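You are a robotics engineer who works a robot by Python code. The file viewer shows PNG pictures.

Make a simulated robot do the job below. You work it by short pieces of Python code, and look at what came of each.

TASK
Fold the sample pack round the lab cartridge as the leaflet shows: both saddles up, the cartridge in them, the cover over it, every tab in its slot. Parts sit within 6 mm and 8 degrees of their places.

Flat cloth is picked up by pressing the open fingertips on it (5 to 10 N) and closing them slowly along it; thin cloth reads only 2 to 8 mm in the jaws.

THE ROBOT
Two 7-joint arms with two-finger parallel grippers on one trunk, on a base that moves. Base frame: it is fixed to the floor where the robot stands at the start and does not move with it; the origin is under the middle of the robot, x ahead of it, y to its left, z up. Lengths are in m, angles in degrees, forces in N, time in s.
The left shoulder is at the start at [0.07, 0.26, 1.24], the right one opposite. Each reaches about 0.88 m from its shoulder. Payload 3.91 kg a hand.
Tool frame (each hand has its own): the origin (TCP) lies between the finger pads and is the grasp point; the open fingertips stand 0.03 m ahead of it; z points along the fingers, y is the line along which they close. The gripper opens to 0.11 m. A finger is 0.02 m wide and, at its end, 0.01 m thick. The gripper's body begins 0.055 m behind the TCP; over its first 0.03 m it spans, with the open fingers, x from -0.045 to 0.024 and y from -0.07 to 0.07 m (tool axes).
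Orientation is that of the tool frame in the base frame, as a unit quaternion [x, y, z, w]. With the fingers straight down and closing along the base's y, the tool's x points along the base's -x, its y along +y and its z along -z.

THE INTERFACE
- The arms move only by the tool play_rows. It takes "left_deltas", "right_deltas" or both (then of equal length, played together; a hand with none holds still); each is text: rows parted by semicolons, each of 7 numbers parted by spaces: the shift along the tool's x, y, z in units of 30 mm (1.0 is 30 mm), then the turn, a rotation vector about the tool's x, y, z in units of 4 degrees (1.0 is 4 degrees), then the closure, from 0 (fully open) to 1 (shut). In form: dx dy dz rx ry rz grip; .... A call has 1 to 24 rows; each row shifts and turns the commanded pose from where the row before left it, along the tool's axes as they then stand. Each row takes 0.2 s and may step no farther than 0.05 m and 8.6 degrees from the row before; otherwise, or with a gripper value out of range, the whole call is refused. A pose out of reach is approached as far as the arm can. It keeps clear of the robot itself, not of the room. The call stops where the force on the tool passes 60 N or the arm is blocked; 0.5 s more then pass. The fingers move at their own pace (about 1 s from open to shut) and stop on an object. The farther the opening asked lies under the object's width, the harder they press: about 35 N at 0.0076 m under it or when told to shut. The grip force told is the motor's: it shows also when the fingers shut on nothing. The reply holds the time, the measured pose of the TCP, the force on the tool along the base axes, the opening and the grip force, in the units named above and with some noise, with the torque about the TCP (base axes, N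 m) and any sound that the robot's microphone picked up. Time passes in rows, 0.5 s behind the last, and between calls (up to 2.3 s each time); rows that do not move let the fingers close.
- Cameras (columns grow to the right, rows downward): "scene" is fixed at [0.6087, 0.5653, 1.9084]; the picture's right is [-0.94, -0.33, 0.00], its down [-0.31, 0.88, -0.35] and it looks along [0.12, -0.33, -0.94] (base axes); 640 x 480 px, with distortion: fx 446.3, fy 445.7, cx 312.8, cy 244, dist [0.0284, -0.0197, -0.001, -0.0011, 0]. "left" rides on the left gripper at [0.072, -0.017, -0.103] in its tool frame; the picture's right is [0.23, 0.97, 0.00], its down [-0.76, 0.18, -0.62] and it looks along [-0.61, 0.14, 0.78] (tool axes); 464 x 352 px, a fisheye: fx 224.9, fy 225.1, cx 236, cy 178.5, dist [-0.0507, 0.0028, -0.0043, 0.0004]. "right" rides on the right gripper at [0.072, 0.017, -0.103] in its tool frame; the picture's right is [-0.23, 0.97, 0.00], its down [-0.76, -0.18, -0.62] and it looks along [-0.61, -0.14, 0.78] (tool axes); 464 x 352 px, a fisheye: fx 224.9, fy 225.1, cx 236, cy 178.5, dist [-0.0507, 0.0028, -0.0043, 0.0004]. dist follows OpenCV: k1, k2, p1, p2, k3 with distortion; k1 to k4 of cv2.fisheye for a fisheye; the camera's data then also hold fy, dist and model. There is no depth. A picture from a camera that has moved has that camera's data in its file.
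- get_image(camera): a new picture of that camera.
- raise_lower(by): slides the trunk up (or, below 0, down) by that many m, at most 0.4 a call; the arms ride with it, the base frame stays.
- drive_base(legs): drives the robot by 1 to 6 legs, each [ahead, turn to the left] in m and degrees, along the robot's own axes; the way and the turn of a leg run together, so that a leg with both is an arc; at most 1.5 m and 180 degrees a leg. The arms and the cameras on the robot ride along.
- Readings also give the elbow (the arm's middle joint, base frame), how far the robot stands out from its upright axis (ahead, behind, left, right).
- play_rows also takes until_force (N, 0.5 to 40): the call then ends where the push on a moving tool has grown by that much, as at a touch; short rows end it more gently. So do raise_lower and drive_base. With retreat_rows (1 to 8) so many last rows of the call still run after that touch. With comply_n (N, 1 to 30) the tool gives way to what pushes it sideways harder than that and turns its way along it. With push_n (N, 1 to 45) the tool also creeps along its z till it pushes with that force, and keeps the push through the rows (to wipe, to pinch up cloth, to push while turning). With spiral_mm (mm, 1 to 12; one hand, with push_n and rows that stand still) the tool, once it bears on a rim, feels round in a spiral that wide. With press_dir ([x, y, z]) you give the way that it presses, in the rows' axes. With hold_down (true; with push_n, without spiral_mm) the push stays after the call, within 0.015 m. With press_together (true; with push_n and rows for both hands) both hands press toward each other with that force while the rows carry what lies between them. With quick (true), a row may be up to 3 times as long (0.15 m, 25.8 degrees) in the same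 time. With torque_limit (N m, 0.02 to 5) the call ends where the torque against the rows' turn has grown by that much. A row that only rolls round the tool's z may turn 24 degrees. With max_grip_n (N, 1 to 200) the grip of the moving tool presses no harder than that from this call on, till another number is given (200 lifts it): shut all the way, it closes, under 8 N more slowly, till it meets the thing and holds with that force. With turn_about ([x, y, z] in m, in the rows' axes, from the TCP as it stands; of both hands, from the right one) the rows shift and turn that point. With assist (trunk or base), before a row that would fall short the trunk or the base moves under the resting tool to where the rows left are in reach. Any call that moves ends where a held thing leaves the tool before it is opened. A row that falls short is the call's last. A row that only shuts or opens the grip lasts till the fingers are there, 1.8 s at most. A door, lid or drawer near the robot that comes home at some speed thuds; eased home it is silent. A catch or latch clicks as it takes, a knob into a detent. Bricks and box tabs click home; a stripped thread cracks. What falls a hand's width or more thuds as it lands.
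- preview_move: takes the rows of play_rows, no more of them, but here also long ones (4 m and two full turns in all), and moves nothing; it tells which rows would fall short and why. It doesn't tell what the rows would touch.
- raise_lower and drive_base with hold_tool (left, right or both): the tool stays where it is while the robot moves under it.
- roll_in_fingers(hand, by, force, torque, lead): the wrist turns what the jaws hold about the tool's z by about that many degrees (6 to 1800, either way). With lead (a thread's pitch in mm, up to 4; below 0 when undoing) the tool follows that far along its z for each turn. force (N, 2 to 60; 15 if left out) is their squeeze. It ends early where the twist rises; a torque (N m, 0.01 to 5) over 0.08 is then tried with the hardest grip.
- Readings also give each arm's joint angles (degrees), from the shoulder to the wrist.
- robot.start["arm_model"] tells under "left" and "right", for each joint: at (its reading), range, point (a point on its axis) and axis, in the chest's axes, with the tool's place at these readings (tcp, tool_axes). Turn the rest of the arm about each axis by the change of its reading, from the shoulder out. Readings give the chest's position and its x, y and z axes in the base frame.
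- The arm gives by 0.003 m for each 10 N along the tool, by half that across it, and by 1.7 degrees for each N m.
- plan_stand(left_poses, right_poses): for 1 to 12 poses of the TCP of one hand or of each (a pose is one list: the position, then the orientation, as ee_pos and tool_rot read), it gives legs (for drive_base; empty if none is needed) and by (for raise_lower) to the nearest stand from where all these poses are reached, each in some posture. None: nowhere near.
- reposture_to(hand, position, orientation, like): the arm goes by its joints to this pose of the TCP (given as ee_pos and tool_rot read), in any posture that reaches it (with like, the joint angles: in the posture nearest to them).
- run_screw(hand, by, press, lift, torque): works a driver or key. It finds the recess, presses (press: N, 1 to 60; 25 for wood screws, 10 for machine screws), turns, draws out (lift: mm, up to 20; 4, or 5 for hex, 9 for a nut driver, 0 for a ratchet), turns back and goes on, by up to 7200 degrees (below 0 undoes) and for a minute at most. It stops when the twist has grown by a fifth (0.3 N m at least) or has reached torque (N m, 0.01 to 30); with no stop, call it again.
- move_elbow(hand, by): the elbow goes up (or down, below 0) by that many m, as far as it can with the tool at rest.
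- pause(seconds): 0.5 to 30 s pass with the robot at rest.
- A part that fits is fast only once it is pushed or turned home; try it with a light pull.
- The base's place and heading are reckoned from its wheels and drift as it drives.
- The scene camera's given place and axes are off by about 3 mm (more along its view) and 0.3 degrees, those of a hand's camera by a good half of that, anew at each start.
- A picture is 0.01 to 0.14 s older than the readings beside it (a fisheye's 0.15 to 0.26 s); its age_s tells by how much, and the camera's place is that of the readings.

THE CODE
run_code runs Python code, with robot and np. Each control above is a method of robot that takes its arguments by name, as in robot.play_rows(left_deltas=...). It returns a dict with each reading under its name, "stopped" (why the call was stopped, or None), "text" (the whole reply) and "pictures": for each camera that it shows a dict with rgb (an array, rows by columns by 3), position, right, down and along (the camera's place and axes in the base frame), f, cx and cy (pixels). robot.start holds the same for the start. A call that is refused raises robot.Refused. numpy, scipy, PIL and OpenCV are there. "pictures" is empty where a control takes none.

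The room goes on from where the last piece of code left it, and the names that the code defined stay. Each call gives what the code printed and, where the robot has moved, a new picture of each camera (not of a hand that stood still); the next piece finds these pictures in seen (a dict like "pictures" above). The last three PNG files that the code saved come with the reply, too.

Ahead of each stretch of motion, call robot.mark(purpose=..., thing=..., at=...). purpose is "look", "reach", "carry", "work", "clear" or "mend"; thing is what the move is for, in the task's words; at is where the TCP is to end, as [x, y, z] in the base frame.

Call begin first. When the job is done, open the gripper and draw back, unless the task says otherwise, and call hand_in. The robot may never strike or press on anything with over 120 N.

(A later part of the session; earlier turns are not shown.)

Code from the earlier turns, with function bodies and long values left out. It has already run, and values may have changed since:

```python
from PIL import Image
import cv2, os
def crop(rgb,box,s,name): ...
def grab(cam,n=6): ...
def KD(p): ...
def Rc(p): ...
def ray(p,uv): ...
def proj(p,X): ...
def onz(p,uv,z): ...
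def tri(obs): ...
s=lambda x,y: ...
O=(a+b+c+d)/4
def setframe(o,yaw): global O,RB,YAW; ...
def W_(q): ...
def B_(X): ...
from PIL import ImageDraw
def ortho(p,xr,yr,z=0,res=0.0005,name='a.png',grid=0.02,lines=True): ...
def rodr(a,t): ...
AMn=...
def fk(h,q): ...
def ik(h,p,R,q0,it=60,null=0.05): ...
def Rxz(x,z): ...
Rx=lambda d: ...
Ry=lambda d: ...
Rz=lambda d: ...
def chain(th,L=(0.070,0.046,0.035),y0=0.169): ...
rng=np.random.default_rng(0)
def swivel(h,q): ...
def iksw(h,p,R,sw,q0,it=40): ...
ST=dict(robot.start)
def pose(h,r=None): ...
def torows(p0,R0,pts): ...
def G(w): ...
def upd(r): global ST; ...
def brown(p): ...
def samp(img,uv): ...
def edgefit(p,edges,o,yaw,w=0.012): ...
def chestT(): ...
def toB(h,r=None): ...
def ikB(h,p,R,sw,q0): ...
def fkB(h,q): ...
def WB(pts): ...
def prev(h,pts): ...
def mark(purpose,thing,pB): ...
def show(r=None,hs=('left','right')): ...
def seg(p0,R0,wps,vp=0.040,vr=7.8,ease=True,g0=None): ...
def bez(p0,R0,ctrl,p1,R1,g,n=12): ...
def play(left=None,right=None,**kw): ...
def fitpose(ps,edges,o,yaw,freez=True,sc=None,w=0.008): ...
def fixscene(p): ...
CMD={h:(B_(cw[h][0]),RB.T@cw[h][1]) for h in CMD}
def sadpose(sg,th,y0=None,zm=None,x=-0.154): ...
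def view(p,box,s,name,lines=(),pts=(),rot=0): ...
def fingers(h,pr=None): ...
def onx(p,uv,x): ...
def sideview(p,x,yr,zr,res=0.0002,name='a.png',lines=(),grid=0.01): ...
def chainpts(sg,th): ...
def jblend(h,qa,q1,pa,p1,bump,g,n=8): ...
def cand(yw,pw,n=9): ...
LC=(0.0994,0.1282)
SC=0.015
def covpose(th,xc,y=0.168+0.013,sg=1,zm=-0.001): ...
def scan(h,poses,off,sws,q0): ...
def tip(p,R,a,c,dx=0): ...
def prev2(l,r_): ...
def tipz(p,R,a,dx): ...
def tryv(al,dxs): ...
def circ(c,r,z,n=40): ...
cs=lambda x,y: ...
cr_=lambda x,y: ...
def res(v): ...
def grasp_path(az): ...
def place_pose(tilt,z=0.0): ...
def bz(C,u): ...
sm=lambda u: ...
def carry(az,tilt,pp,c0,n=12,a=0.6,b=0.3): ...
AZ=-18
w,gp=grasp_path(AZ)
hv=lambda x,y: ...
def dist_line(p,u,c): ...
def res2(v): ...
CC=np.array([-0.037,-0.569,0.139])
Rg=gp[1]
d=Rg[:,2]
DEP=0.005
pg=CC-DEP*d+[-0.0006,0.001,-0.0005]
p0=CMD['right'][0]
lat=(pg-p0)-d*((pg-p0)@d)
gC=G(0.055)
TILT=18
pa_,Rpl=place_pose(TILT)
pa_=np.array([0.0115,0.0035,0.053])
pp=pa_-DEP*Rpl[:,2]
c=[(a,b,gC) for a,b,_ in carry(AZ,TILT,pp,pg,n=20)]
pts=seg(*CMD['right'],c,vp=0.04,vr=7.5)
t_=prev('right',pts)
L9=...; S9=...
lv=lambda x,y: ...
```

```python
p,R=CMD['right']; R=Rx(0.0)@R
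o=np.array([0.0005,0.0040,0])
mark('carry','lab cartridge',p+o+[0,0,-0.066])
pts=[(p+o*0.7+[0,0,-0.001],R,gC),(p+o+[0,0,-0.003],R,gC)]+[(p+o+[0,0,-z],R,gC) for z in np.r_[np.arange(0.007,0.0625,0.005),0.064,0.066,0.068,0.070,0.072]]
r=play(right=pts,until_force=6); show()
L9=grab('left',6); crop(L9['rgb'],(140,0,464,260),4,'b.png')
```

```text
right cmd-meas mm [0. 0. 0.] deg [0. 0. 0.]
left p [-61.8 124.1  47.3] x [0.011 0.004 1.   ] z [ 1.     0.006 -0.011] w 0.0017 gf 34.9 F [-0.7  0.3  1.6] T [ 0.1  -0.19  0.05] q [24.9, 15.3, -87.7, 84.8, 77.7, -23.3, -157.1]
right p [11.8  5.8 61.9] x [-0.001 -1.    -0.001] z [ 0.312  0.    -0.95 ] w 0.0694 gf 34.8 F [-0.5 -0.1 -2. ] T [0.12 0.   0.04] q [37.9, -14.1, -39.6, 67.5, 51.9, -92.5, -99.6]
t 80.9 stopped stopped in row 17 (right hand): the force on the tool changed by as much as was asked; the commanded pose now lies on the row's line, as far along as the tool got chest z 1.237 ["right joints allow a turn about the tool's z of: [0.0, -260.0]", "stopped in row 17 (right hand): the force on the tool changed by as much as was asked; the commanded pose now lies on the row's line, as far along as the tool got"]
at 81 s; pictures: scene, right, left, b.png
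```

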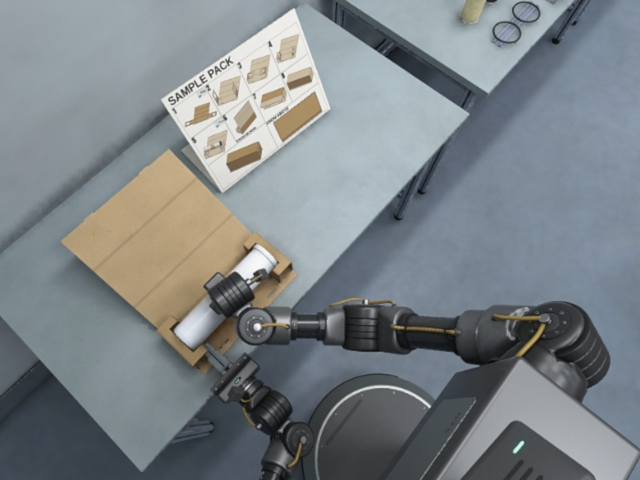

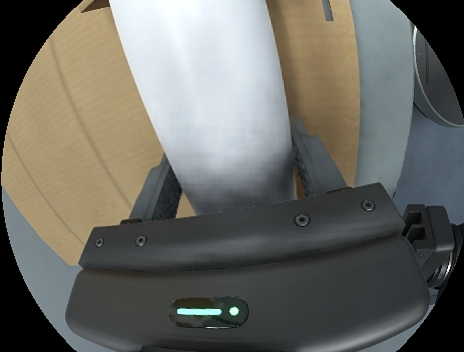

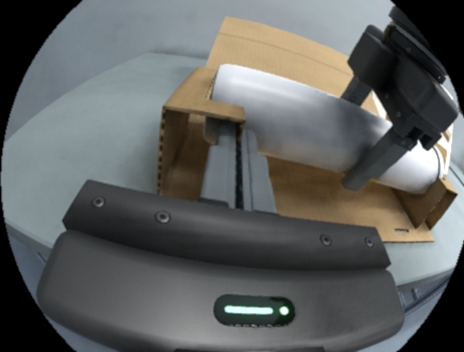

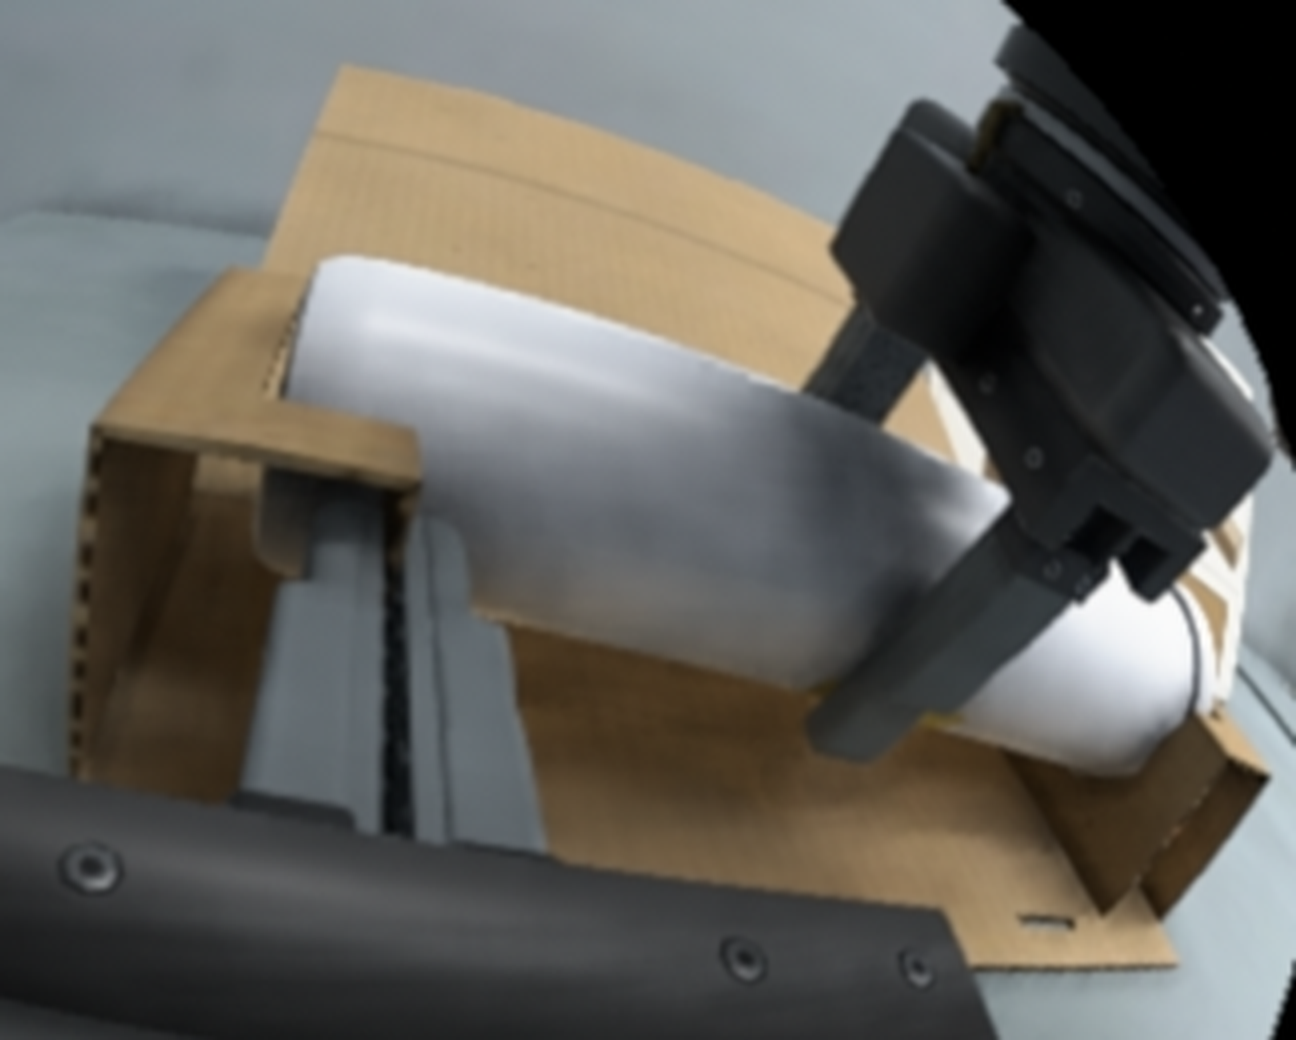

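```python
XC=0.075; YC=0.003
def covpose(th,xc=None,y=None,zm=-0.001,s=None):
    x,z=chain(th,L=LC+(SC if s is None else s,),y0=XC if xc is None else xc)
    return np.array([x,YC+0.168+0.013 if y is None else y,zm+z]),Ry(-sum(th))@Rxz([-1,0,0],[0,-1,0])
KC=[(28,-2,0),(56,23,23),(67,44,45),(78,65,67),(87,84,88),(90,88,100)]
pl,Rl=toB('left'); pr,Rr=toB('right')
HT=12
RHo=Rx(90-HT)@Rxz([0,-1,0],[0,0,-1]); print(RHo[:,0],RHo[:,2])
pHo=np.array([0.018,YC-0.157,0.0705])-0.03*RHo[:,2]-0.01*RHo[:,0]; print(pHo)
def leftway(D,dz=0,n=10):
    off=np.array([D,0,dz]); pc,Rc_=covpose(KC[0]); pe=pc+[0,0.075,0]-off
    a=pl+[-0.04,0,0.004]; out=[(a,Rl,G(0.016))]
    for u in np.linspace(0,1,n+1)[1:]:
        R=Rz(-90*sm(u))@Rx(-(270-sum(KC[0]))*u)@Rxz([0,0,1],[1,0,0])
        out.append((bz([a,a+[-0.03,0.05,0.12],pe+[-0.04,0,0.06],pe],u),R,G(0.04)))
    assert np.allclose(out[-1][1],Rc_,atol=1e-6)
    return out,[(covpose(t)[0]-off,covpose(t)[1],1) for t in KC]
def rightway(D,dz=0,n=8):
    off=np.array([D,0,dz]); a=pr-0.075*Rr[:,2]; pe=pHo+[0,-0.04,0.02]-off
    return [(a,Rr,G(0.09))]+bez(a,Rr,[a+[-0.04,-0.06,0.05],pe+[0.03,0,0.08]],pe,RHo,G(0.06),n=n),[(pHo-off,RHo,G(0.06))]
for D,dz in((0.24,0),(0.28,0),(0.31,0),(0.24,-0.08),(0.28,-0.08)):
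    a,b=leftway(D,dz); print(D,dz,'L',prev('left',a+b)[:190])
    a,b=rightway(D,dz); print(D,dz,'R',prev('right',a+b)[:190])
```

```text
[ 0.     -0.2079 -0.9781] [ 0.      0.9781 -0.2079]
[ 0.018  -0.1813  0.0865]
0.24 0 L left hand would fall short: row 11, 12 (row 11: the arm is stretched; short by 0.014 m and 13.0 degrees; another posture of the arm reaches the last pose; with assist the robot looks for a p
0.24 0 R right hand would fall short: row 3, 4, 5, 6, 7, 8, 9, 10 (row 3: the arm would meet the robot's body; short by 0.014 m and 3.0 degrees; another posture of the arm reaches the last pose; with
0.28 0 L every row is in reach
0.28 0 R right hand would fall short: row 3, 4, 5, 6, 7, 8, 9, 10 (row 3: the arm would meet the robot's body; short by 0.018 m and 4.0 degrees; another posture of the arm reaches the last pose; with
0.31 0 L every row is in reach
0.31 0 R right hand would fall short: row 3, 4, 5, 6, 7, 8, 9, 10 (row 3: joint 6 at its end (1 is at the shoulder); short by 0.022 m and 5.0 degrees; another posture of the arm reaches the last pose
0.24 -0.08 L every row is in reach
0.24 -0.08 R right hand would fall short: row 3, 4, 5, 6, 7, 8, 9, 10 (row 3: joint 6 at its end (1 is at the shoulder); short by 0.024 m and 5.0 degrees; another posture of the arm reaches the last pose
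0.28 -0.08 L every row is in reach
0.28 -0.08 R right hand would fall short: row 3, 4, 5, 6, 7, 8, 9, 10 (row 3: joint 6 at its end (1 is at the shoulder); short by 0.027 m and 6.0 degrees; another posture of the arm reaches the last pose
at 81 s; pictures: scene
```

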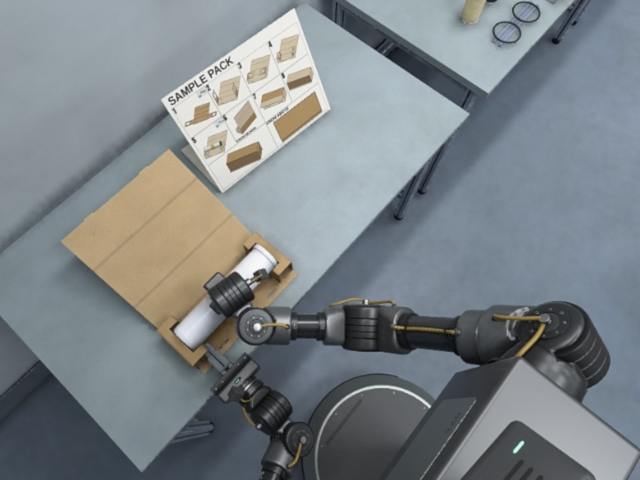

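```python
D=0.28
def ypr(y,p,r): return Rz(y)@Ry(p)@Rx(r)@Rxz([0,0,1],[1,0,0])
def holdpose(yaw,roll):
    R=ypr(yaw,HT,roll); low=R[:,0]*(1 if R[2,0]<0 else -1)
    return np.array([0.018,YC-0.157,0.0705])-0.03*R[:,2]-0.01*low,R
def rightway(D,yaw,roll,n=10,pw=0.6):
    off=np.array([D,0,0]); a=pr-0.075*Rr[:,2]; ph,Rh=holdpose(yaw,roll); pe=ph+[0,-0.04,0.02]-off
    out=[(a,Rr,G(0.09))]
    for u in np.linspace(0,1,n+1)[1:]:
        out.append((bz([a,a+[-0.03,-0.08,0.04],pe+[0.08,-0.02,0.05],pe],u),ypr(yaw*u**1.3,72+(HT-72)*min(1,u/pw),90+(roll-90)*u),G(0.06)))
    return out,[(ph-off,Rh,G(0.06))]
for roll in (180,0):
    scan('right',[holdpose(90,roll)],[D,0,0],(20,50,80),[0,30,-60,110,-60,30,0])
    for pw in (0.5,0.8):
        a,b=rightway(D,90,roll,pw=pw); print(roll,pw,prev('right',a+b)[:190])
```

```text
[0.28, 0, 0] 20 [4 12|101 63 -5 -164]
[0.28, 0, 0] 50 X[0 30|106 -86 18 17]
[0.28, 0, 0] 80 [4 51|110 -50 28 24]
180 0.5 every row is in reach
180 0.8 right hand would fall short: row 6, 7, 8, 9, 10, 11, 12 (row 6: the arm would meet the robot's body; short by 0.004 m and 1.0 degrees; another posture of the arm reaches the last pose; with 
[0.28, 0, 0] 20 [4 12|101 63 -5 15]
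[0.28, 0, 0] 50 X[0 30|106 -86 18 -162]
[0.28, 0, 0] 80 [4 51|110 -50 28 -155]
0 0.5 every row is in reach
0 0.8 right hand would fall short: row 5, 6, 7, 8, 9, 10, 11, 12 (row 5: joint 7 at its end (1 is at the shoulder); short by 0.005 m and 2.0 degrees; another posture of the arm reaches the last po
at 81 s; pictures: scene
```

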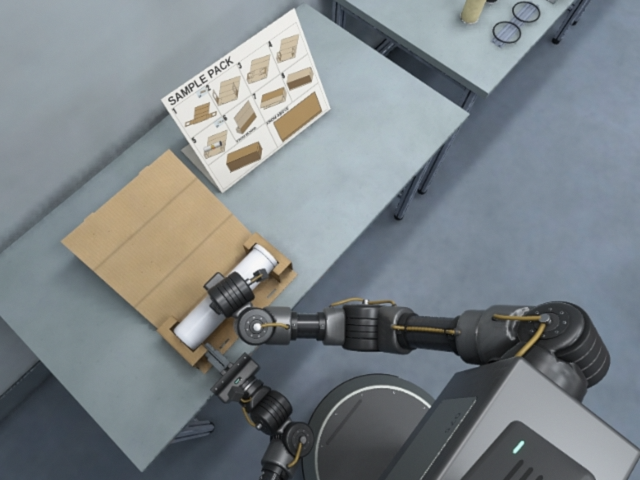

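```python
def handpts(h,p,R,g):
    w=0.11*(1-g)/2; sy=1 if h=='right' else -1
    Q=[(x,s*(w+t),z) for x in(-.01,.01) for s in(1,-1) for t,z in((0,.03),(.01,.03),(.017,0.0),(.02,-.05))]
    Q+=[(x,y,z) for x in(-.045,.024) for y in(-.07,0,.07) for z in(-.055,-.12)]
    Q+=[(x,sy*.017+y,z) for x in(.055,.095) for y in(-.02,.02) for z in(-.085,-.135)]
    Q+=[(.05*np.cos(a),.05*np.sin(a),z) for a in np.arange(0,6.28,.785) for z in(-.15,-.24)]
    return p+np.array(Q)@R.T
def boxd(Q,lo,hi): return np.linalg.norm(np.maximum(0,np.maximum(np.array(lo)-Q,Q-np.array(hi))),axis=1).min()
def clear(h,pts):
    return [(int(1000*boxd(Q,[-.116,-.9,-.03],[.55,.41,-.003])),int(1000*boxd(Q,[-.052,-.168,0],[.075,.173,.092]))) for Q in(handpts(h,*x) for x in pts)]
CMD['left']=(CMD['left'][0],CMD['left'][1])
a,_=leftway(D,n=24); Lp=[(pl,Rl,G(0.016))]*2+[(pl+[-0.012,0,0.001],Rl,G(0.016)),(pl+[-0.03,0,0.003],Rl,G(0.016))]
Lp+=seg(Lp[-1][0],Rl,a,vp=0.04,vr=14.5,ease=False,g0=G(0.016))
b,_=rightway(D,90,180,n=24,pw=0.5); pr1=pr+[0,0,-0.0015]
Rp=[(pr1,Rr,G(0.074)),(pr1,Rr,G(0.09)),(pr1,Rr,G(0.09)),(pr-0.015*Rr[:,2],Rr,G(0.09))]
Rp+=seg(Rp[-1][0],Rr,b,vp=0.036,vr=9.5,ease=True,g0=G(0.09))
print(len(Lp),len(Rp)); print(clear('left',Lp)); print(clear('right',Rp))
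print(prev('left',Lp[-24:])[:200]); print(prev('right',Rp[-24:])[:200])
```

```text
23 21
[(5, 0), (5, 0), (14, 0), (32, 9), (45, 22), (46, 23), (48, 22), (52, 19), (58, 18), (69, 18), (71, 19), (72, 21), (75, 24), (64, 28), (56, 33), (50, 38), (48, 44), (49, 50), (48, 57), (47, 56), (51, 54), (52, 55), (38, 56)]
[(20, 0), (17, 0), (17, 0), (33, 0), (47, 0), (81, 0), (97, 2), (100, 5), (103, 8), (106, 14), (108, 23), (111, 35), (111, 49), (103, 67), (111, 79), (112, 90), (116, 105), (123, 123), (132, 143), (126, 163), (123, 171)]
every row is in reach
every row is in reach
at 81 s; pictures: scene
```

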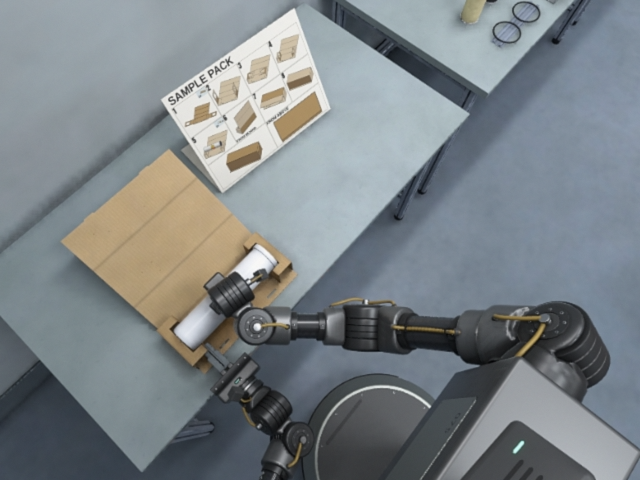

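```python
def rightway2(n=24,pw=0.5):
    off=np.array([D,0,0]); a=pr-0.095*Rr[:,2]; ph,Rh=holdpose(90,180); pe=ph+[0,-0.04,0.02]-off
    out=[(a,Rr,G(0.09))]
    for u in np.linspace(0,1,n+1)[1:]:
        out.append((bz([a,a+[-0.04,-0.07,0.05],pe+[0.08,-0.02,0.06],pe],u),ypr(90*u**1.3,72+(HT-72)*min(1,u/pw),90+90*u),G(0.06)))
    return out
Rp=[(pr1,Rr,G(0.074)),(pr1,Rr,G(0.09)),(pr1,Rr,G(0.09)),(pr-0.015*Rr[:,2],Rr,G(0.09))]
Rp+=seg(Rp[-1][0],Rr,rightway2(),vp=0.036,vr=9.0,ease=True,g0=G(0.09))
Lp2=[(pl,Rl,1)]+Lp
print(len(Rp),clear('right',Rp))
t_=prev2(Lp2,Rp+[Rp[-1]]*(24-len(Rp))); print(t_)
if t_.startswith('every') and len(Rp)<=24:
    CMD['left']=(pl,Rl)
    mark('clear','lab cartridge',Rp[-1][0])
    r=play(left=Lp2,right=Rp,quick=True); show()
    S10=fixscene(grab('scene',8))
    ortho(S10,(-0.1,0.12),(-0.22,0.22),z=0.06,res=0.00035,grid=0.02,name='a.png',lines=False)
```

```text
23 [(20, 0), (17, 0), (17, 0), (33, 0), (46, 0), (79, 0), (110, 16), (119, 24), (122, 28), (125, 32), (127, 37), (129, 44), (130, 52), (131, 63), (122, 74), (122, 91), (125, 96), (123, 103), (124, 115), (128, 130), (135, 146), (127, 164), (123, 171)]
every row is in reach
left cmd-meas mm [101.6  72.5 -28.4] deg [-81.35 134.38 -18.32]
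right cmd-meas mm [-185.  -138.   -69.8] deg [49.67 35.67 38.99]
left p [-90.2 186.5 136.8] x [0.464 0.886 0.008] z [ 0.886 -0.464 -0.002] w 0.0398 gf 0.0 F [-0.7  0.2 -1.2] T [ 0.    0.   -0.03] q [19.3, 44.3, -68.2, 114.6, 35.7, -13.1, -57.6]
right p [-77.  -83.3 176.3] x [ 0.051 -0.918 -0.394] z [ 0.776  0.285 -0.563] w 0.0601 gf 0.0 F [-0.9 -0.3  0.1] T [-0.02  0.01  0.01] q [13.2, -5.1, -33.3, 125.7, 63.6, -78.9, -114.1]
t 84.4 stopped None chest z 1.2374 ["right hand out of reach, approached as far as the arm can: row 12 (row 12: the arm can't take that pose from this posture; short by 0.004 m and 1.0 degrees)", "left joints allow a turn about the tool's z of: [120.0, -240.0]", "right joints allow a turn about the tool's z of: [10.0, -280.0]"]
at 84 s; pictures: scene, right, left, a.png
```

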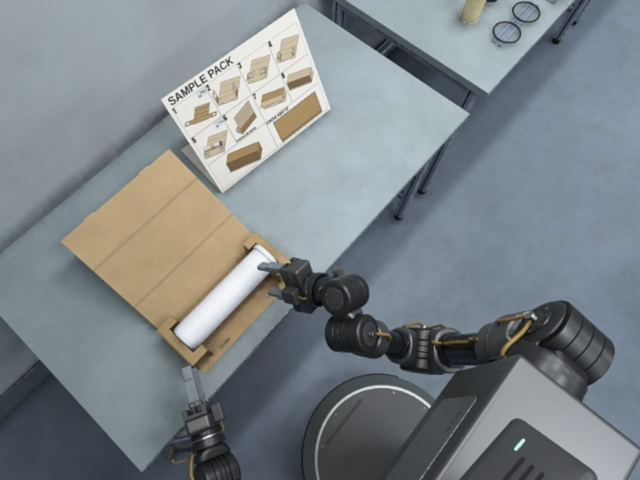

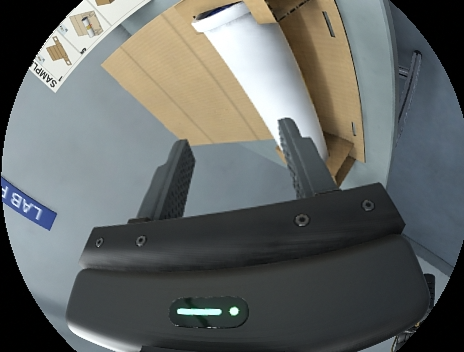

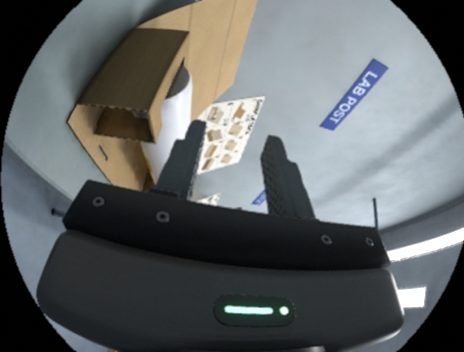

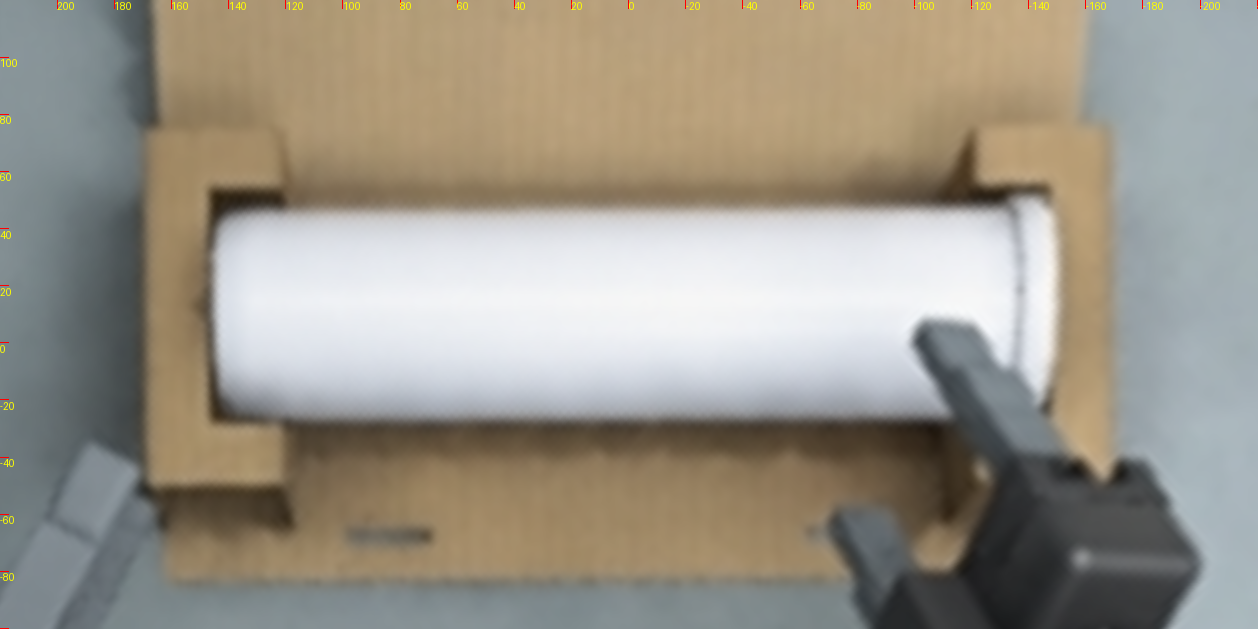

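```python
print(r['text'][-700:])
_play=play
def play(left=None,right=None,**kw):
    r=_play(left,right,**kw)
    if 'out of reach' in r['text']:
        print('FELL SHORT')
        for h,v in(('left',left),('right',right)):
            if v: CMD[h]=toB(h)
    return r
for h in CMD: CMD[h]=toB(h)
print([(i,(np.linalg.norm(Lp2[i][0]-CMD['left'][0])*1000).round(),(np.linalg.norm(Rp[i][0]-CMD['right'][0])*1000).round()) for i in (10,11,12,13)])
L10=grab('left',5)
sideL=None
ph,Rh=holdpose(90,180); peR=ph+[0,-0.04,0.02]-[D,0,0]
p0,R0=CMD['right']
for name,ctrl in (('a',[p0+[-0.02,-0.09,0.0]]),('b',[p0+[0.0,-0.14,-0.02]]),('c',[p0+[-0.06,-0.08,-0.01]])):
    Rq=seg(p0,R0,bez(p0,R0,ctrl,peR,Rh,G(0.06),n=12),vp=0.035,vr=7.0)
    print(name,len(Rq),min(clear('right',Rq)),min(c[1] for c in clear('right',Rq)),prev('right',Rq+[(ph-[D,0,0],Rh,0)])[:150])
Lq=seg(*CMD['left'],Lp2[12:],vp=0.04,vr=8.3); print(len(Lq),prev('left',Lq)[:150])
```

```text
1]
right_width: 0.0601
right_gripper_force: 0.0
right_joint angles: [13.2, -5.1, -33.3, 125.7, 63.6, -78.9, -114.1]
right_elbow: [0.3955, 0.3524, 0.8804]
right hand out of reach, approached as far as the arm can: row 12 (row 12: the arm can't take that pose from this posture; short by 0.004 m and 1.0 degrees)
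left joints allow a turn about the tool's z of: [120.0, -240.0]
right joints allow a turn about the tool's z of: [10.0, -280.0]
trunk travel left (down, up): [-0.748, 0.192]
robot x, y, heading: [0.3097, 0.6167, -21.6]
stands out: [0.575, 0.284, 0.58, 0.323]
chest position: [0.3098, 0.616, 1.2374]
chest axes: [[0.9293, -0.3693, -0.0001], [0.3693, 0.9293, -0.0003], [0.0002, 0.0003, 1.0]]
[(10, np.float64(12.0), np.float64(20.0)), (11, np.float64(1.0), np.float64(4.0)), (12, np.float64(13.0), np.float64(27.0)), (13, np.float64(25.0), np.float64(50.0))]
a 13 (111, 105) 45 right hand would fall short: row 1, 2, 3, 4, 5, 6, 7, 8, 9, 10, 11, 12, 13 (row 1: the arm would meet the robot's body; short by 0.005 m and 2.0 degre
b 13 (100, 79) 43 right hand would fall short: row 1, 2, 3, 4, 5, 6, 7, 8, 9, 10, 11, 12, 13 (row 1: the arm would meet the robot's body; short by 0.008 m and 2.0 degre
c 13 (119, 115) 46 right hand would fall short: row 1, 2, 3, 4, 5, 6, 7, 8, 9, 10, 11, 12, 13 (row 1: the arm would meet the robot's body; short by 0.005 m and 2.0 degre
22 every row is in reach
at 84 s; pictures: scene
```

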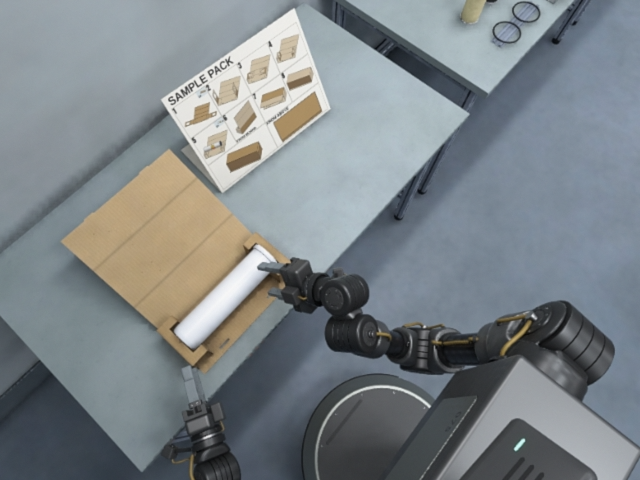

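```python
q0=np.array(ST['right_joint angles'])
for sw in (15,25,32):
    q1,e=ikB('right',peR,Rh,sw,[4,12,-50,101,63,-5,-164]); print(sw,q1.round(),e)
    wp=[fkB('right',q0+(q1-q0)*u)[:2]+(G(0.06),) for u in np.linspace(0,1,17)[1:]]; wp[-1]=(peR,Rh,G(0.06))
    Rq=seg(p0,R0,wp,vp=0.03,vr=5.0)
    print(len(Rq),min(c[0] for c in clear('right',Rq)),min(c[1] for c in clear('right',Rq)),prev('right',Rq)[:150])
```

```text
15 [   1.   13.    1.  107.   90.  179. -162.] 7.866570482682289e-06
Traceback (most recent call last):
  File "code53", line 7, in <module>
    print(len(Rq),min(c[0] for c in clear('right',Rq)),min(c[1] for c in clear('right',Rq)),prev('right',Rq)[:150])
                                                                                            ~~~~^^^^^^^^^^^^
  File "code11", line 8, in prev
    p0,R0=pose(h); r=robot.preview_move(**{h+'_deltas':torows(p0,R0,WB(pts))}); return r['text']
                     ~~~~~~~~~~~~~~~~~~^^^^^^^^^^^^^^^^^^^^^^^^^^^^^^^^^^^^^^^
Refused: the rows must be a list of 1 to 24 entries
at 84 s; pictures: none, as the robot has not moved
```

```python
def ikB2(h,p,R,q0,null=0.0):
    c,Rc_=chestT(); return ik(h,Rc_.T@(W_(p)-c),Rc_.T@RB@R,q0,it=100,null=null)
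qh,e=ikB('right',ph-[D,0,0],Rh,20,[0,30,-60,110,-60,30,0]); print(qh.round(),e)
q1,e=ikB2('right',peR,Rh,qh); print(q1.round(),e,swivel('right',q1))
wp=[fkB('right',q0+(q1-q0)*u)[:2]+(G(0.06),) for u in np.linspace(0,1,17)[1:]]; wp[-1]=(peR,Rh,G(0.06))
print(np.array([w[0] for w in wp[::3]]).round(3))
Rq=seg(p0,R0,wp,vp=0.03,vr=5.5)
print(len(Rq),min(c[0] for c in clear('right',Rq)),min(c[1] for c in clear('right',Rq)))
print(prev('right',Rq[:24])[:250])
```

```text
[   5.   12.   27.  102.   64.   -6. -165.] 3.973640955567036e-06
[  87.   14.  147.  101.  -84.  115. -101.] 0.38148655515561536 -119.8998467283887
[[-0.012 -0.18   0.239]
 [-0.003 -0.448  0.464]
 [-0.172 -0.601  0.591]
 [-0.355 -0.631  0.559]
 [-0.444 -0.561  0.41 ]
 [-0.262 -0.221  0.107]]
58 123 44
every row is in reach
at 84 s; pictures: scene
```

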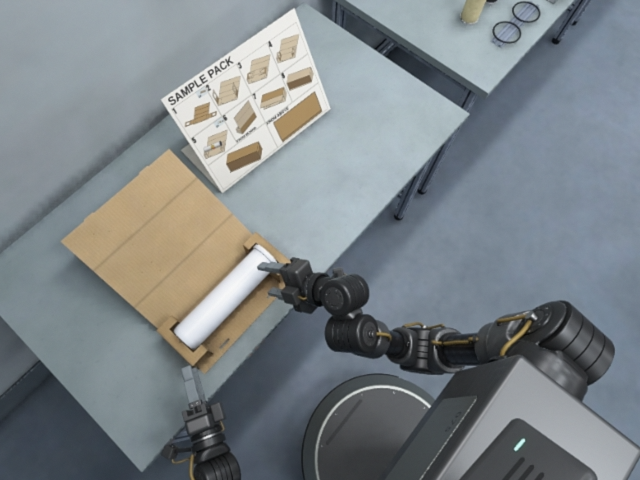

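```python
def sols(h,p,R,n=40):
    out=[]
    for i in range(n):
        q,e=ikB2(h,p,R,rng.uniform(AMn[h]['rng'][:,0],AMn[h]['rng'][:,1])*0.8,null=0.02)
        if e<1e-3: out.append(q)
    return sorted(out,key=lambda q:swivel(h,q))
ss=sols('right',peR,Rh,30)
for q in ss: print(q.round(),round(swivel('right',q)))
print(q0,swivel('right',q0))
```

```text
[ -1.  47.  -9. 109. -68.  30.  21.] 73
[  2.  56. -22. 110. -53.  33.  25.] 84
[  2.  56. -23. 110. -53.  33.  25.] 84
[  2.  56. -23. 110. -52.  34.  25.] 85
[  3.  57. -25. 111. -50.  34.  25.] 86
[  4.  59. -28. 111. -47.  34.  26.] 88
[  5.  60. -31. 111. -45.  35.  27.] 90
[ 16.  66. -51. 112. -30.  37.  31.] 100
[ 24.  68. -64. 112. -23.  37.  33.] 105
[ 30.  69. -73. 112. -18.  37.  34.] 109
[ 36.  70. -81. 112. -14.  38.  35.] 111
[ 40.  70. -87. 112. -11.  38.  36.] 113
[ 45.  70. -93. 112.  -8.  38.  36.] 115
[ 46.  70. -95. 112.  -7.  38.  37.] 116
[ 47.  70. -97. 112.  -6.  38.  37.] 116
[ 47.  70. -97. 112.  -6.  38.  37.] 116
[  56.   69. -109.  112.   -1.   38.   39.] 120
[  13.2   -5.1  -33.3  125.7   63.6  -78.9 -114.1] -2.333390709632971
at 84 s; pictures: none, as the robot has not moved
```

```python
for tgt in ([3,57,-25,111,-50,34,25],[24,68,-64,112,-23,37,33]):
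    q1,e=ikB2('right',peR,Rh,tgt); 
    fb=[fkB('right',q0+(q1-q0)*u)[:2] for u in np.linspace(0,1,17)[1:]]
    print(q1.round(),e); print(np.array([np.r_[w[0],w[1][:,2]] for w in fb[1::3]]).round(2))
    for mix in (1,0.5,0.0):
        wp=[(mix*w[0]+(1-mix)*bz([p0,p0+[-0.02,-0.12,0.0],peR],u),w[1],G(0.06)) for w,u in zip(fb,np.linspace(0,1,17)[1:])]; wp[-1]=(peR,Rh,G(0.06))
        Rq=seg(p0,R0,wp,vp=0.035,vr=7.5)
        print(mix,len(Rq),min(c[0] for c in clear('right',Rq)),min(c[1] for c in clear('right',Rq)),prev('right',Rq[:24])[:150])
```

```text
[  3.  57. -25. 111. -50.  34.  25.] 4.567822240356086e-16
[[-0.04 -0.14  0.18  0.9   0.1  -0.43]
 [-0.02 -0.17  0.21  0.99  0.11 -0.13]
 [-0.04 -0.15  0.21  0.91  0.4   0.04]
 [-0.1  -0.14  0.16  0.66  0.75 -0.01]
 [-0.19 -0.17  0.12  0.27  0.95 -0.16]]
1 22 65 37 every row is in reach
0.5 22 78 36 every row is in reach
0.0 22 94 40 every row is in reach
[ 24.  68. -64. 112. -23.  37.  33.] 2.74246194172465e-16
[[-0.04 -0.12  0.2   0.91  0.13 -0.4 ]
 [-0.02 -0.13  0.24  0.98  0.18 -0.06]
 [-0.04 -0.11  0.24  0.87  0.48  0.12]
 [-0.11 -0.1   0.19  0.59  0.81  0.06]
 [-0.2  -0.16  0.13  0.23  0.96 -0.13]]
1 22 73 41 every row is in reach
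0.5 22 77 41 every row is in reach
0.0 22 81 39 every row is in reach
at 84 s; pictures: scene
```

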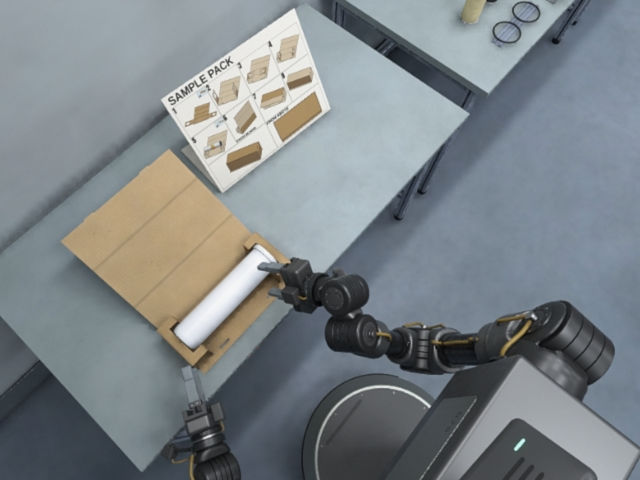

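```python
q1,e=ikB2('right',peR,Rh,[3,57,-25,111,-50,34,25])
us=np.linspace(0,1,17)[1:]; fb=[fkB('right',q0+(q1-q0)*u)[:2] for u in us]
wp=[(0.5*w[0]+0.5*bz([p0,p0+[-0.02,-0.12,0.0],peR],u),w[1],G(0.06)) for w,u in zip(fb,us)]; wp[-1]=(peR,Rh,G(0.06))
Rq=seg(p0,R0,wp,vp=0.035,vr=7.5)
t_=prev2(Lq,Rq); print(len(Lq),len(Rq),t_)
if t_.startswith('every'):
    mark('reach','cover',Lq[-1][0]+[D,0,0])
    r=play(left=Lq,right=Rq); show()
    S11=fixscene(grab('scene',6))
    fin=[(covpose(t)[0]-[D,0,0],covpose(t)[1],1) for t in KC]; print(prev('left',fin))
```

```text
22 22 every row is in reach
left cmd-meas mm [ 0.8 -2.7 -1.8] deg [ 0.01 -0.09  0.09]
right cmd-meas mm [ 0.2 -1.  -1.3] deg [-0.13  0.07  0.02]
left p [ 10.7 261.7 110.2] x [-0.899  0.001 -0.437] z [-0.002 -1.     0.   ] w 0.0398 gf 0.1 F [-0.  -0.8 -1.2] T [ 0.03 -0.01 -0.01] q [62.1, 25.4, -92.1, 23.9, -34.3, 92.7, 90.9]
right p [-262.2 -220.2  107.8] x [ 0.001 -0.206 -0.979] z [ 0.001  0.979 -0.206] w 0.0601 gf 0.1 F [-0.  -0.7  0.5] T [-0.01  0.01  0.  ] q [14.8, 65.2, -49.0, 111.5, -31.5, 36.4, 30.2]
t 89.3 stopped None chest z 1.2369 ["left joints allow a turn about the tool's z of: [320.0, -60.0]", "right joints allow a turn about the tool's z of: [140.0, -200.0]"]
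every row is in reach
at 89 s; pictures: scene, right, left
```

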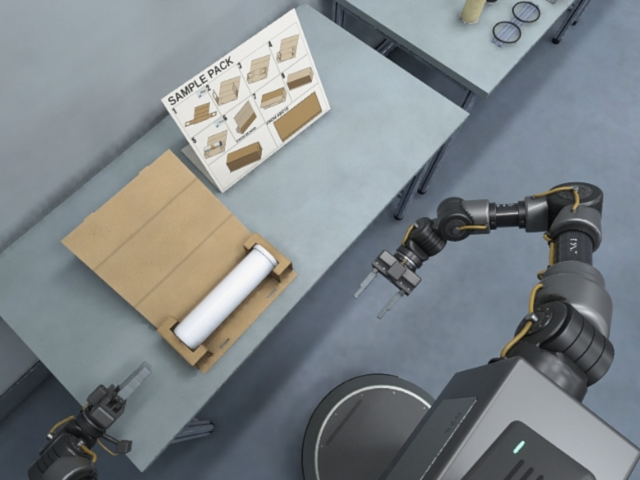

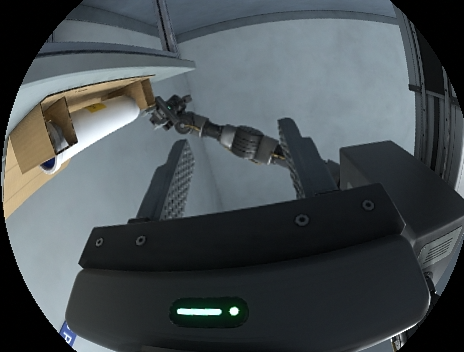

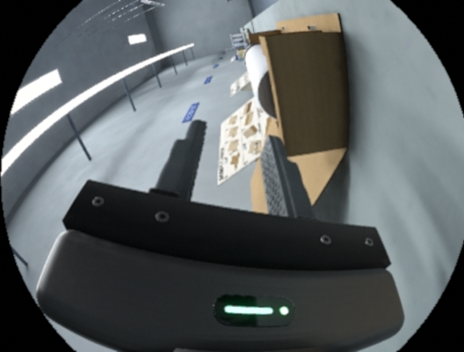

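```python
def ony(p,uv,y):
    d=ray(p,uv)@RB; c=B_(p['position']); return c+d*np.asarray((y-c[1])/d[...,1])[...,None]
def endview(p,y,xr,zr,res=0.0002,name='a.png',lines=(),grid=0.01):
    xs=np.arange(xr[0],xr[1],res); zs=np.arange(zr[1],zr[0],-res)
    Z,X=np.meshgrid(zs,xs,indexing='ij'); uv=proj(p,W_(np.stack([X,np.full_like(X,y),Z],-1))).astype(np.float32)
    I=Image.fromarray(cv2.remap(p['rgb'],uv[...,0],uv[...,1],cv2.INTER_CUBIC)); dr=ImageDraw.Draw(I,'RGBA')
    for z in np.arange(np.ceil(zr[0]/grid)*grid,zr[1],grid):
        v=(zr[1]-z)/res; dr.line([(0,v),(I.width,v)],fill=(255,0,0,40)); dr.text((0,v),'%d'%round(z*1000),fill=(255,255,0,255))
    for x in np.arange(np.ceil(xr[0]/grid)*grid,xr[1],grid):
        u=(x-xr[0])/res; dr.line([(u,0),(u,I.height)],fill=(255,0,0,40)); dr.text((u,0),'%d'%round(x*1000),fill=(255,255,0,255))
    for L,col in lines: dr.line([((x-xr[0])/res,(zr[1]-z)/res) for x,z in L],fill=col)
    I.save(name)
L11=grab('left',6)
endview(L11,0.1725,(-0.09,0.15),(-0.02,0.12))
print('elbows',B_(ST['left_elbow']),B_(ST['right_elbow']))
ortho(S11,(-0.1,0.12),(-0.22,0.22),z=0.0,res=0.00035,grid=0.02,name='b.png',lines=False)
```

```text
elbows [-0.2273  0.4091  0.2902] [-0.4614 -0.5826  0.2868]
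at 89 s; pictures: a.png, b.png
```

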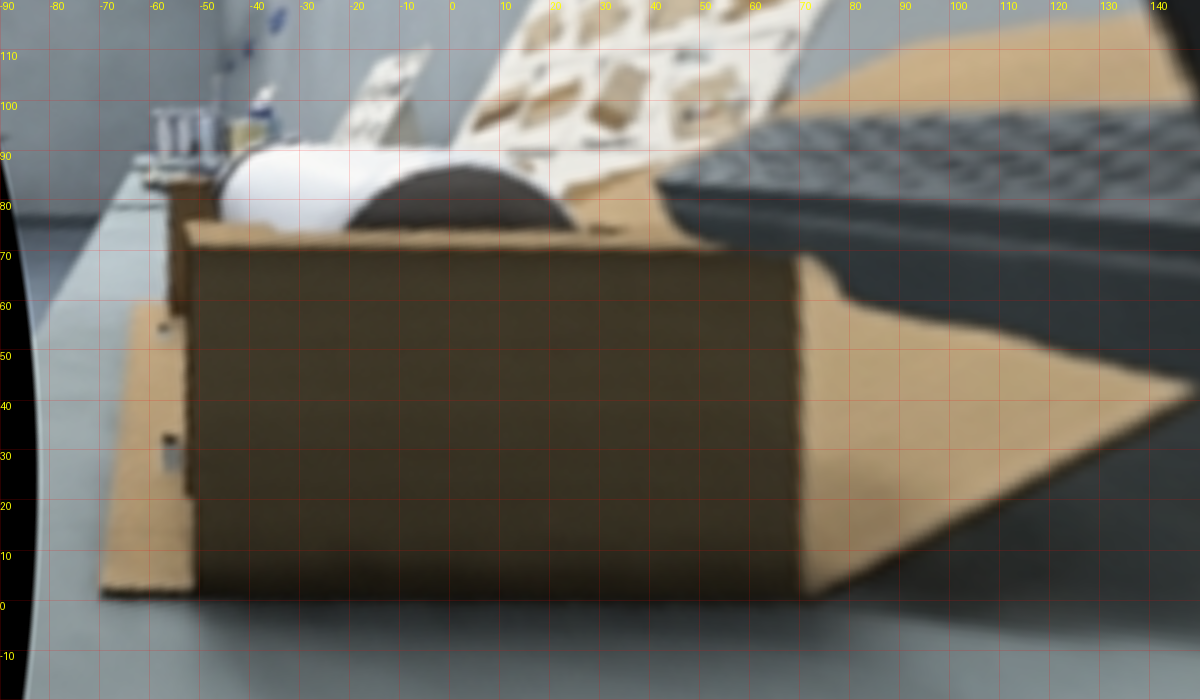

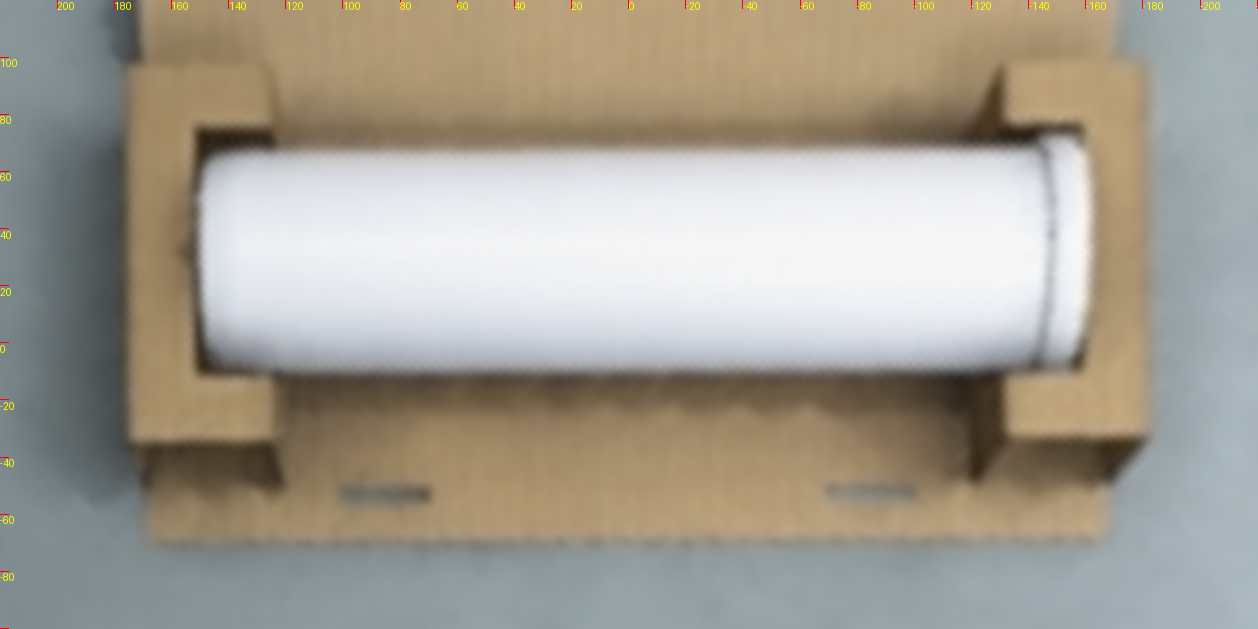

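```python
mark('reach','cover',toB('left')[0]+[D,0,0])
r=upd(robot.drive_base(legs=[[0.285,0]])); show(); print(ST['robot x, y, heading'],B_(ST['chest position']))
for h in CMD: CMD[h]=toB(h)
L12=grab('left',6); R12=grab('right',6)
endview(L12,0.1725,(-0.09,0.39),(-0.04,0.20),res=0.00035,grid=0.02)
endview(R12,-0.1665,(-0.09,0.15),(-0.02,0.12),name='b.png')
```

```text
left p [292.7 262.6 109.5] x [-0.896  0.001 -0.443] z [ 0.    -1.    -0.002] w 0.0398 gf 0.0 F [ 0.5 -0.3  0.7] T [-0.04 -0.02  0.  ] q [62.1, 25.4, -92.1, 24.0, -34.2, 92.6, 90.9]
right p [  19.6 -216.7  106.2] x [ 0.002 -0.209 -0.978] z [ 0.001  0.978 -0.209] w 0.0601 gf 0.0 F [-0.3  0.3  0.1] T [ 0.01  0.02 -0.03] q [14.8, 65.2, -49.0, 111.4, -31.6, 36.5, 30.1]
t 91.4 stopped None chest z 1.2382 []
[0.5727, 0.5132, -21.7] [-0.323   0.0112  0.4562]
at 91 s; pictures: scene, right, left, a.png, b.png
```

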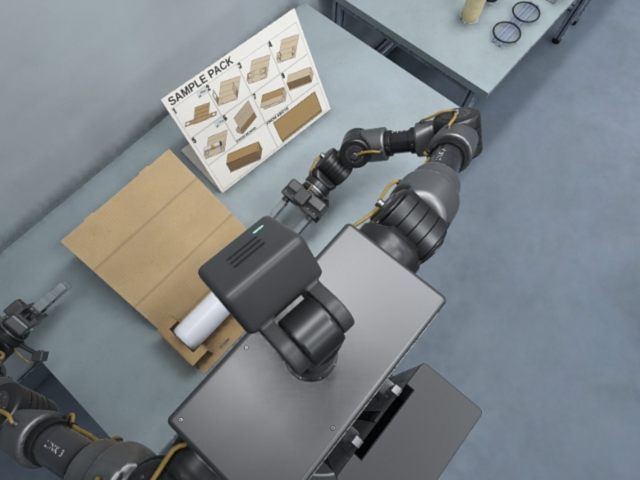

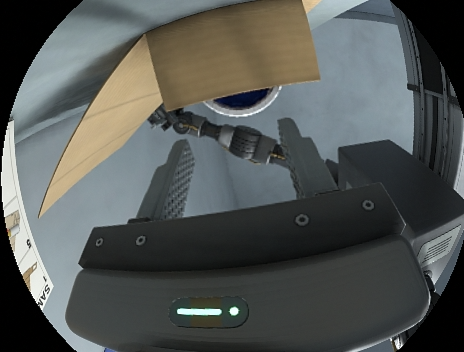

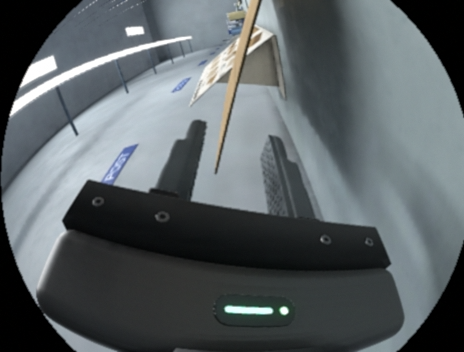

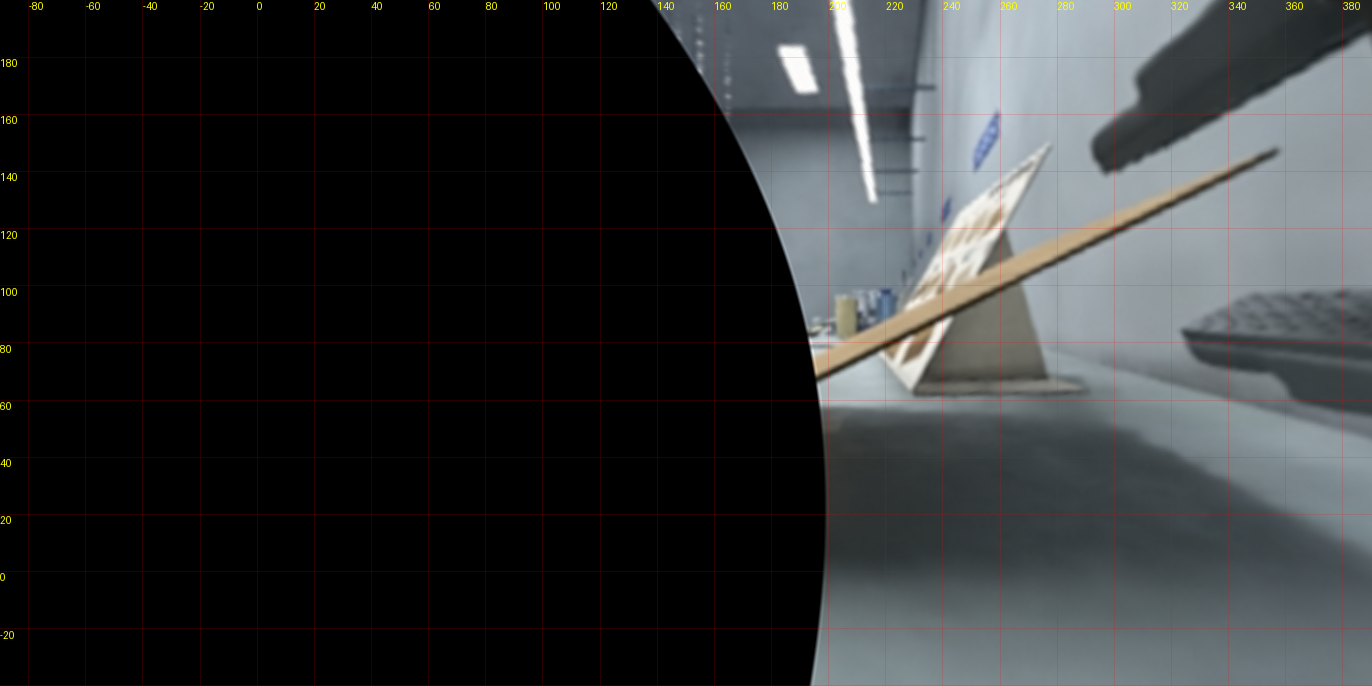

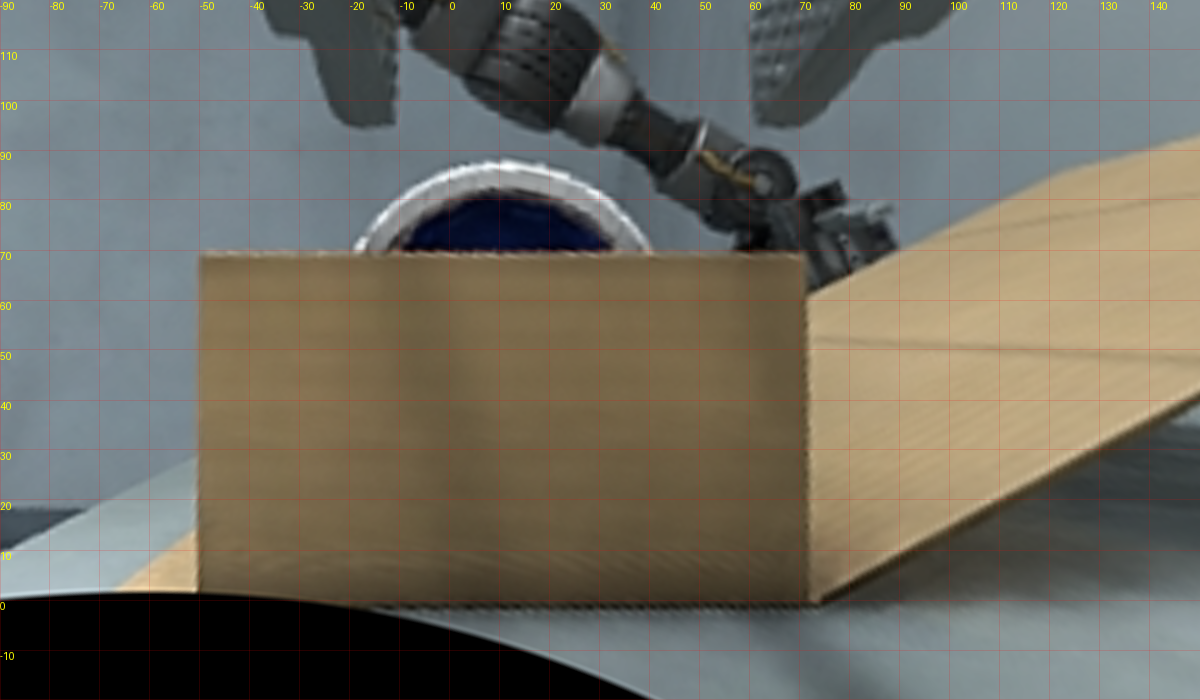

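```python
S12=fixscene(grab('scene',12))
def covpts(th,xc,zm=-0.001):
    a=np.radians(np.cumsum(th));L=np.array(LC+(0.098,))
    return list(zip(np.r_[xc-0.145,xc,xc+np.cumsum(L*np.cos(a))],zm+np.r_[0,0,np.cumsum(L*np.sin(a))]))
cp=covpts((28.6,-1.7,-0.4),0.0735)
lines=[([[x,0.1675,z] for x,z in cp],'red')]+[([[x,0.1675,z],[x,0.12,z]],'red') for x,z in cp[1:]]
view(S12,(0,215,130,345),8,'a.png',fingers('left')+lines)
crop(L12['rgb'],(180,0,300,190),6,'b.png'); print(B_(L12['position']),cp)
```

```text
[0.2203 0.3643 0.093 ] [(np.float64(-0.0715), np.float64(-0.001)), (np.float64(0.0735), np.float64(-0.001)), (np.float64(0.16077150775754126), np.float64(0.046581970679296314)), (np.float64(0.2750999510529297), np.float64(0.10458410041306687)), (np.float64(0.3628035184899282), np.float64(0.14831148609782813))]
at 91 s; pictures: a.png, b.png
```

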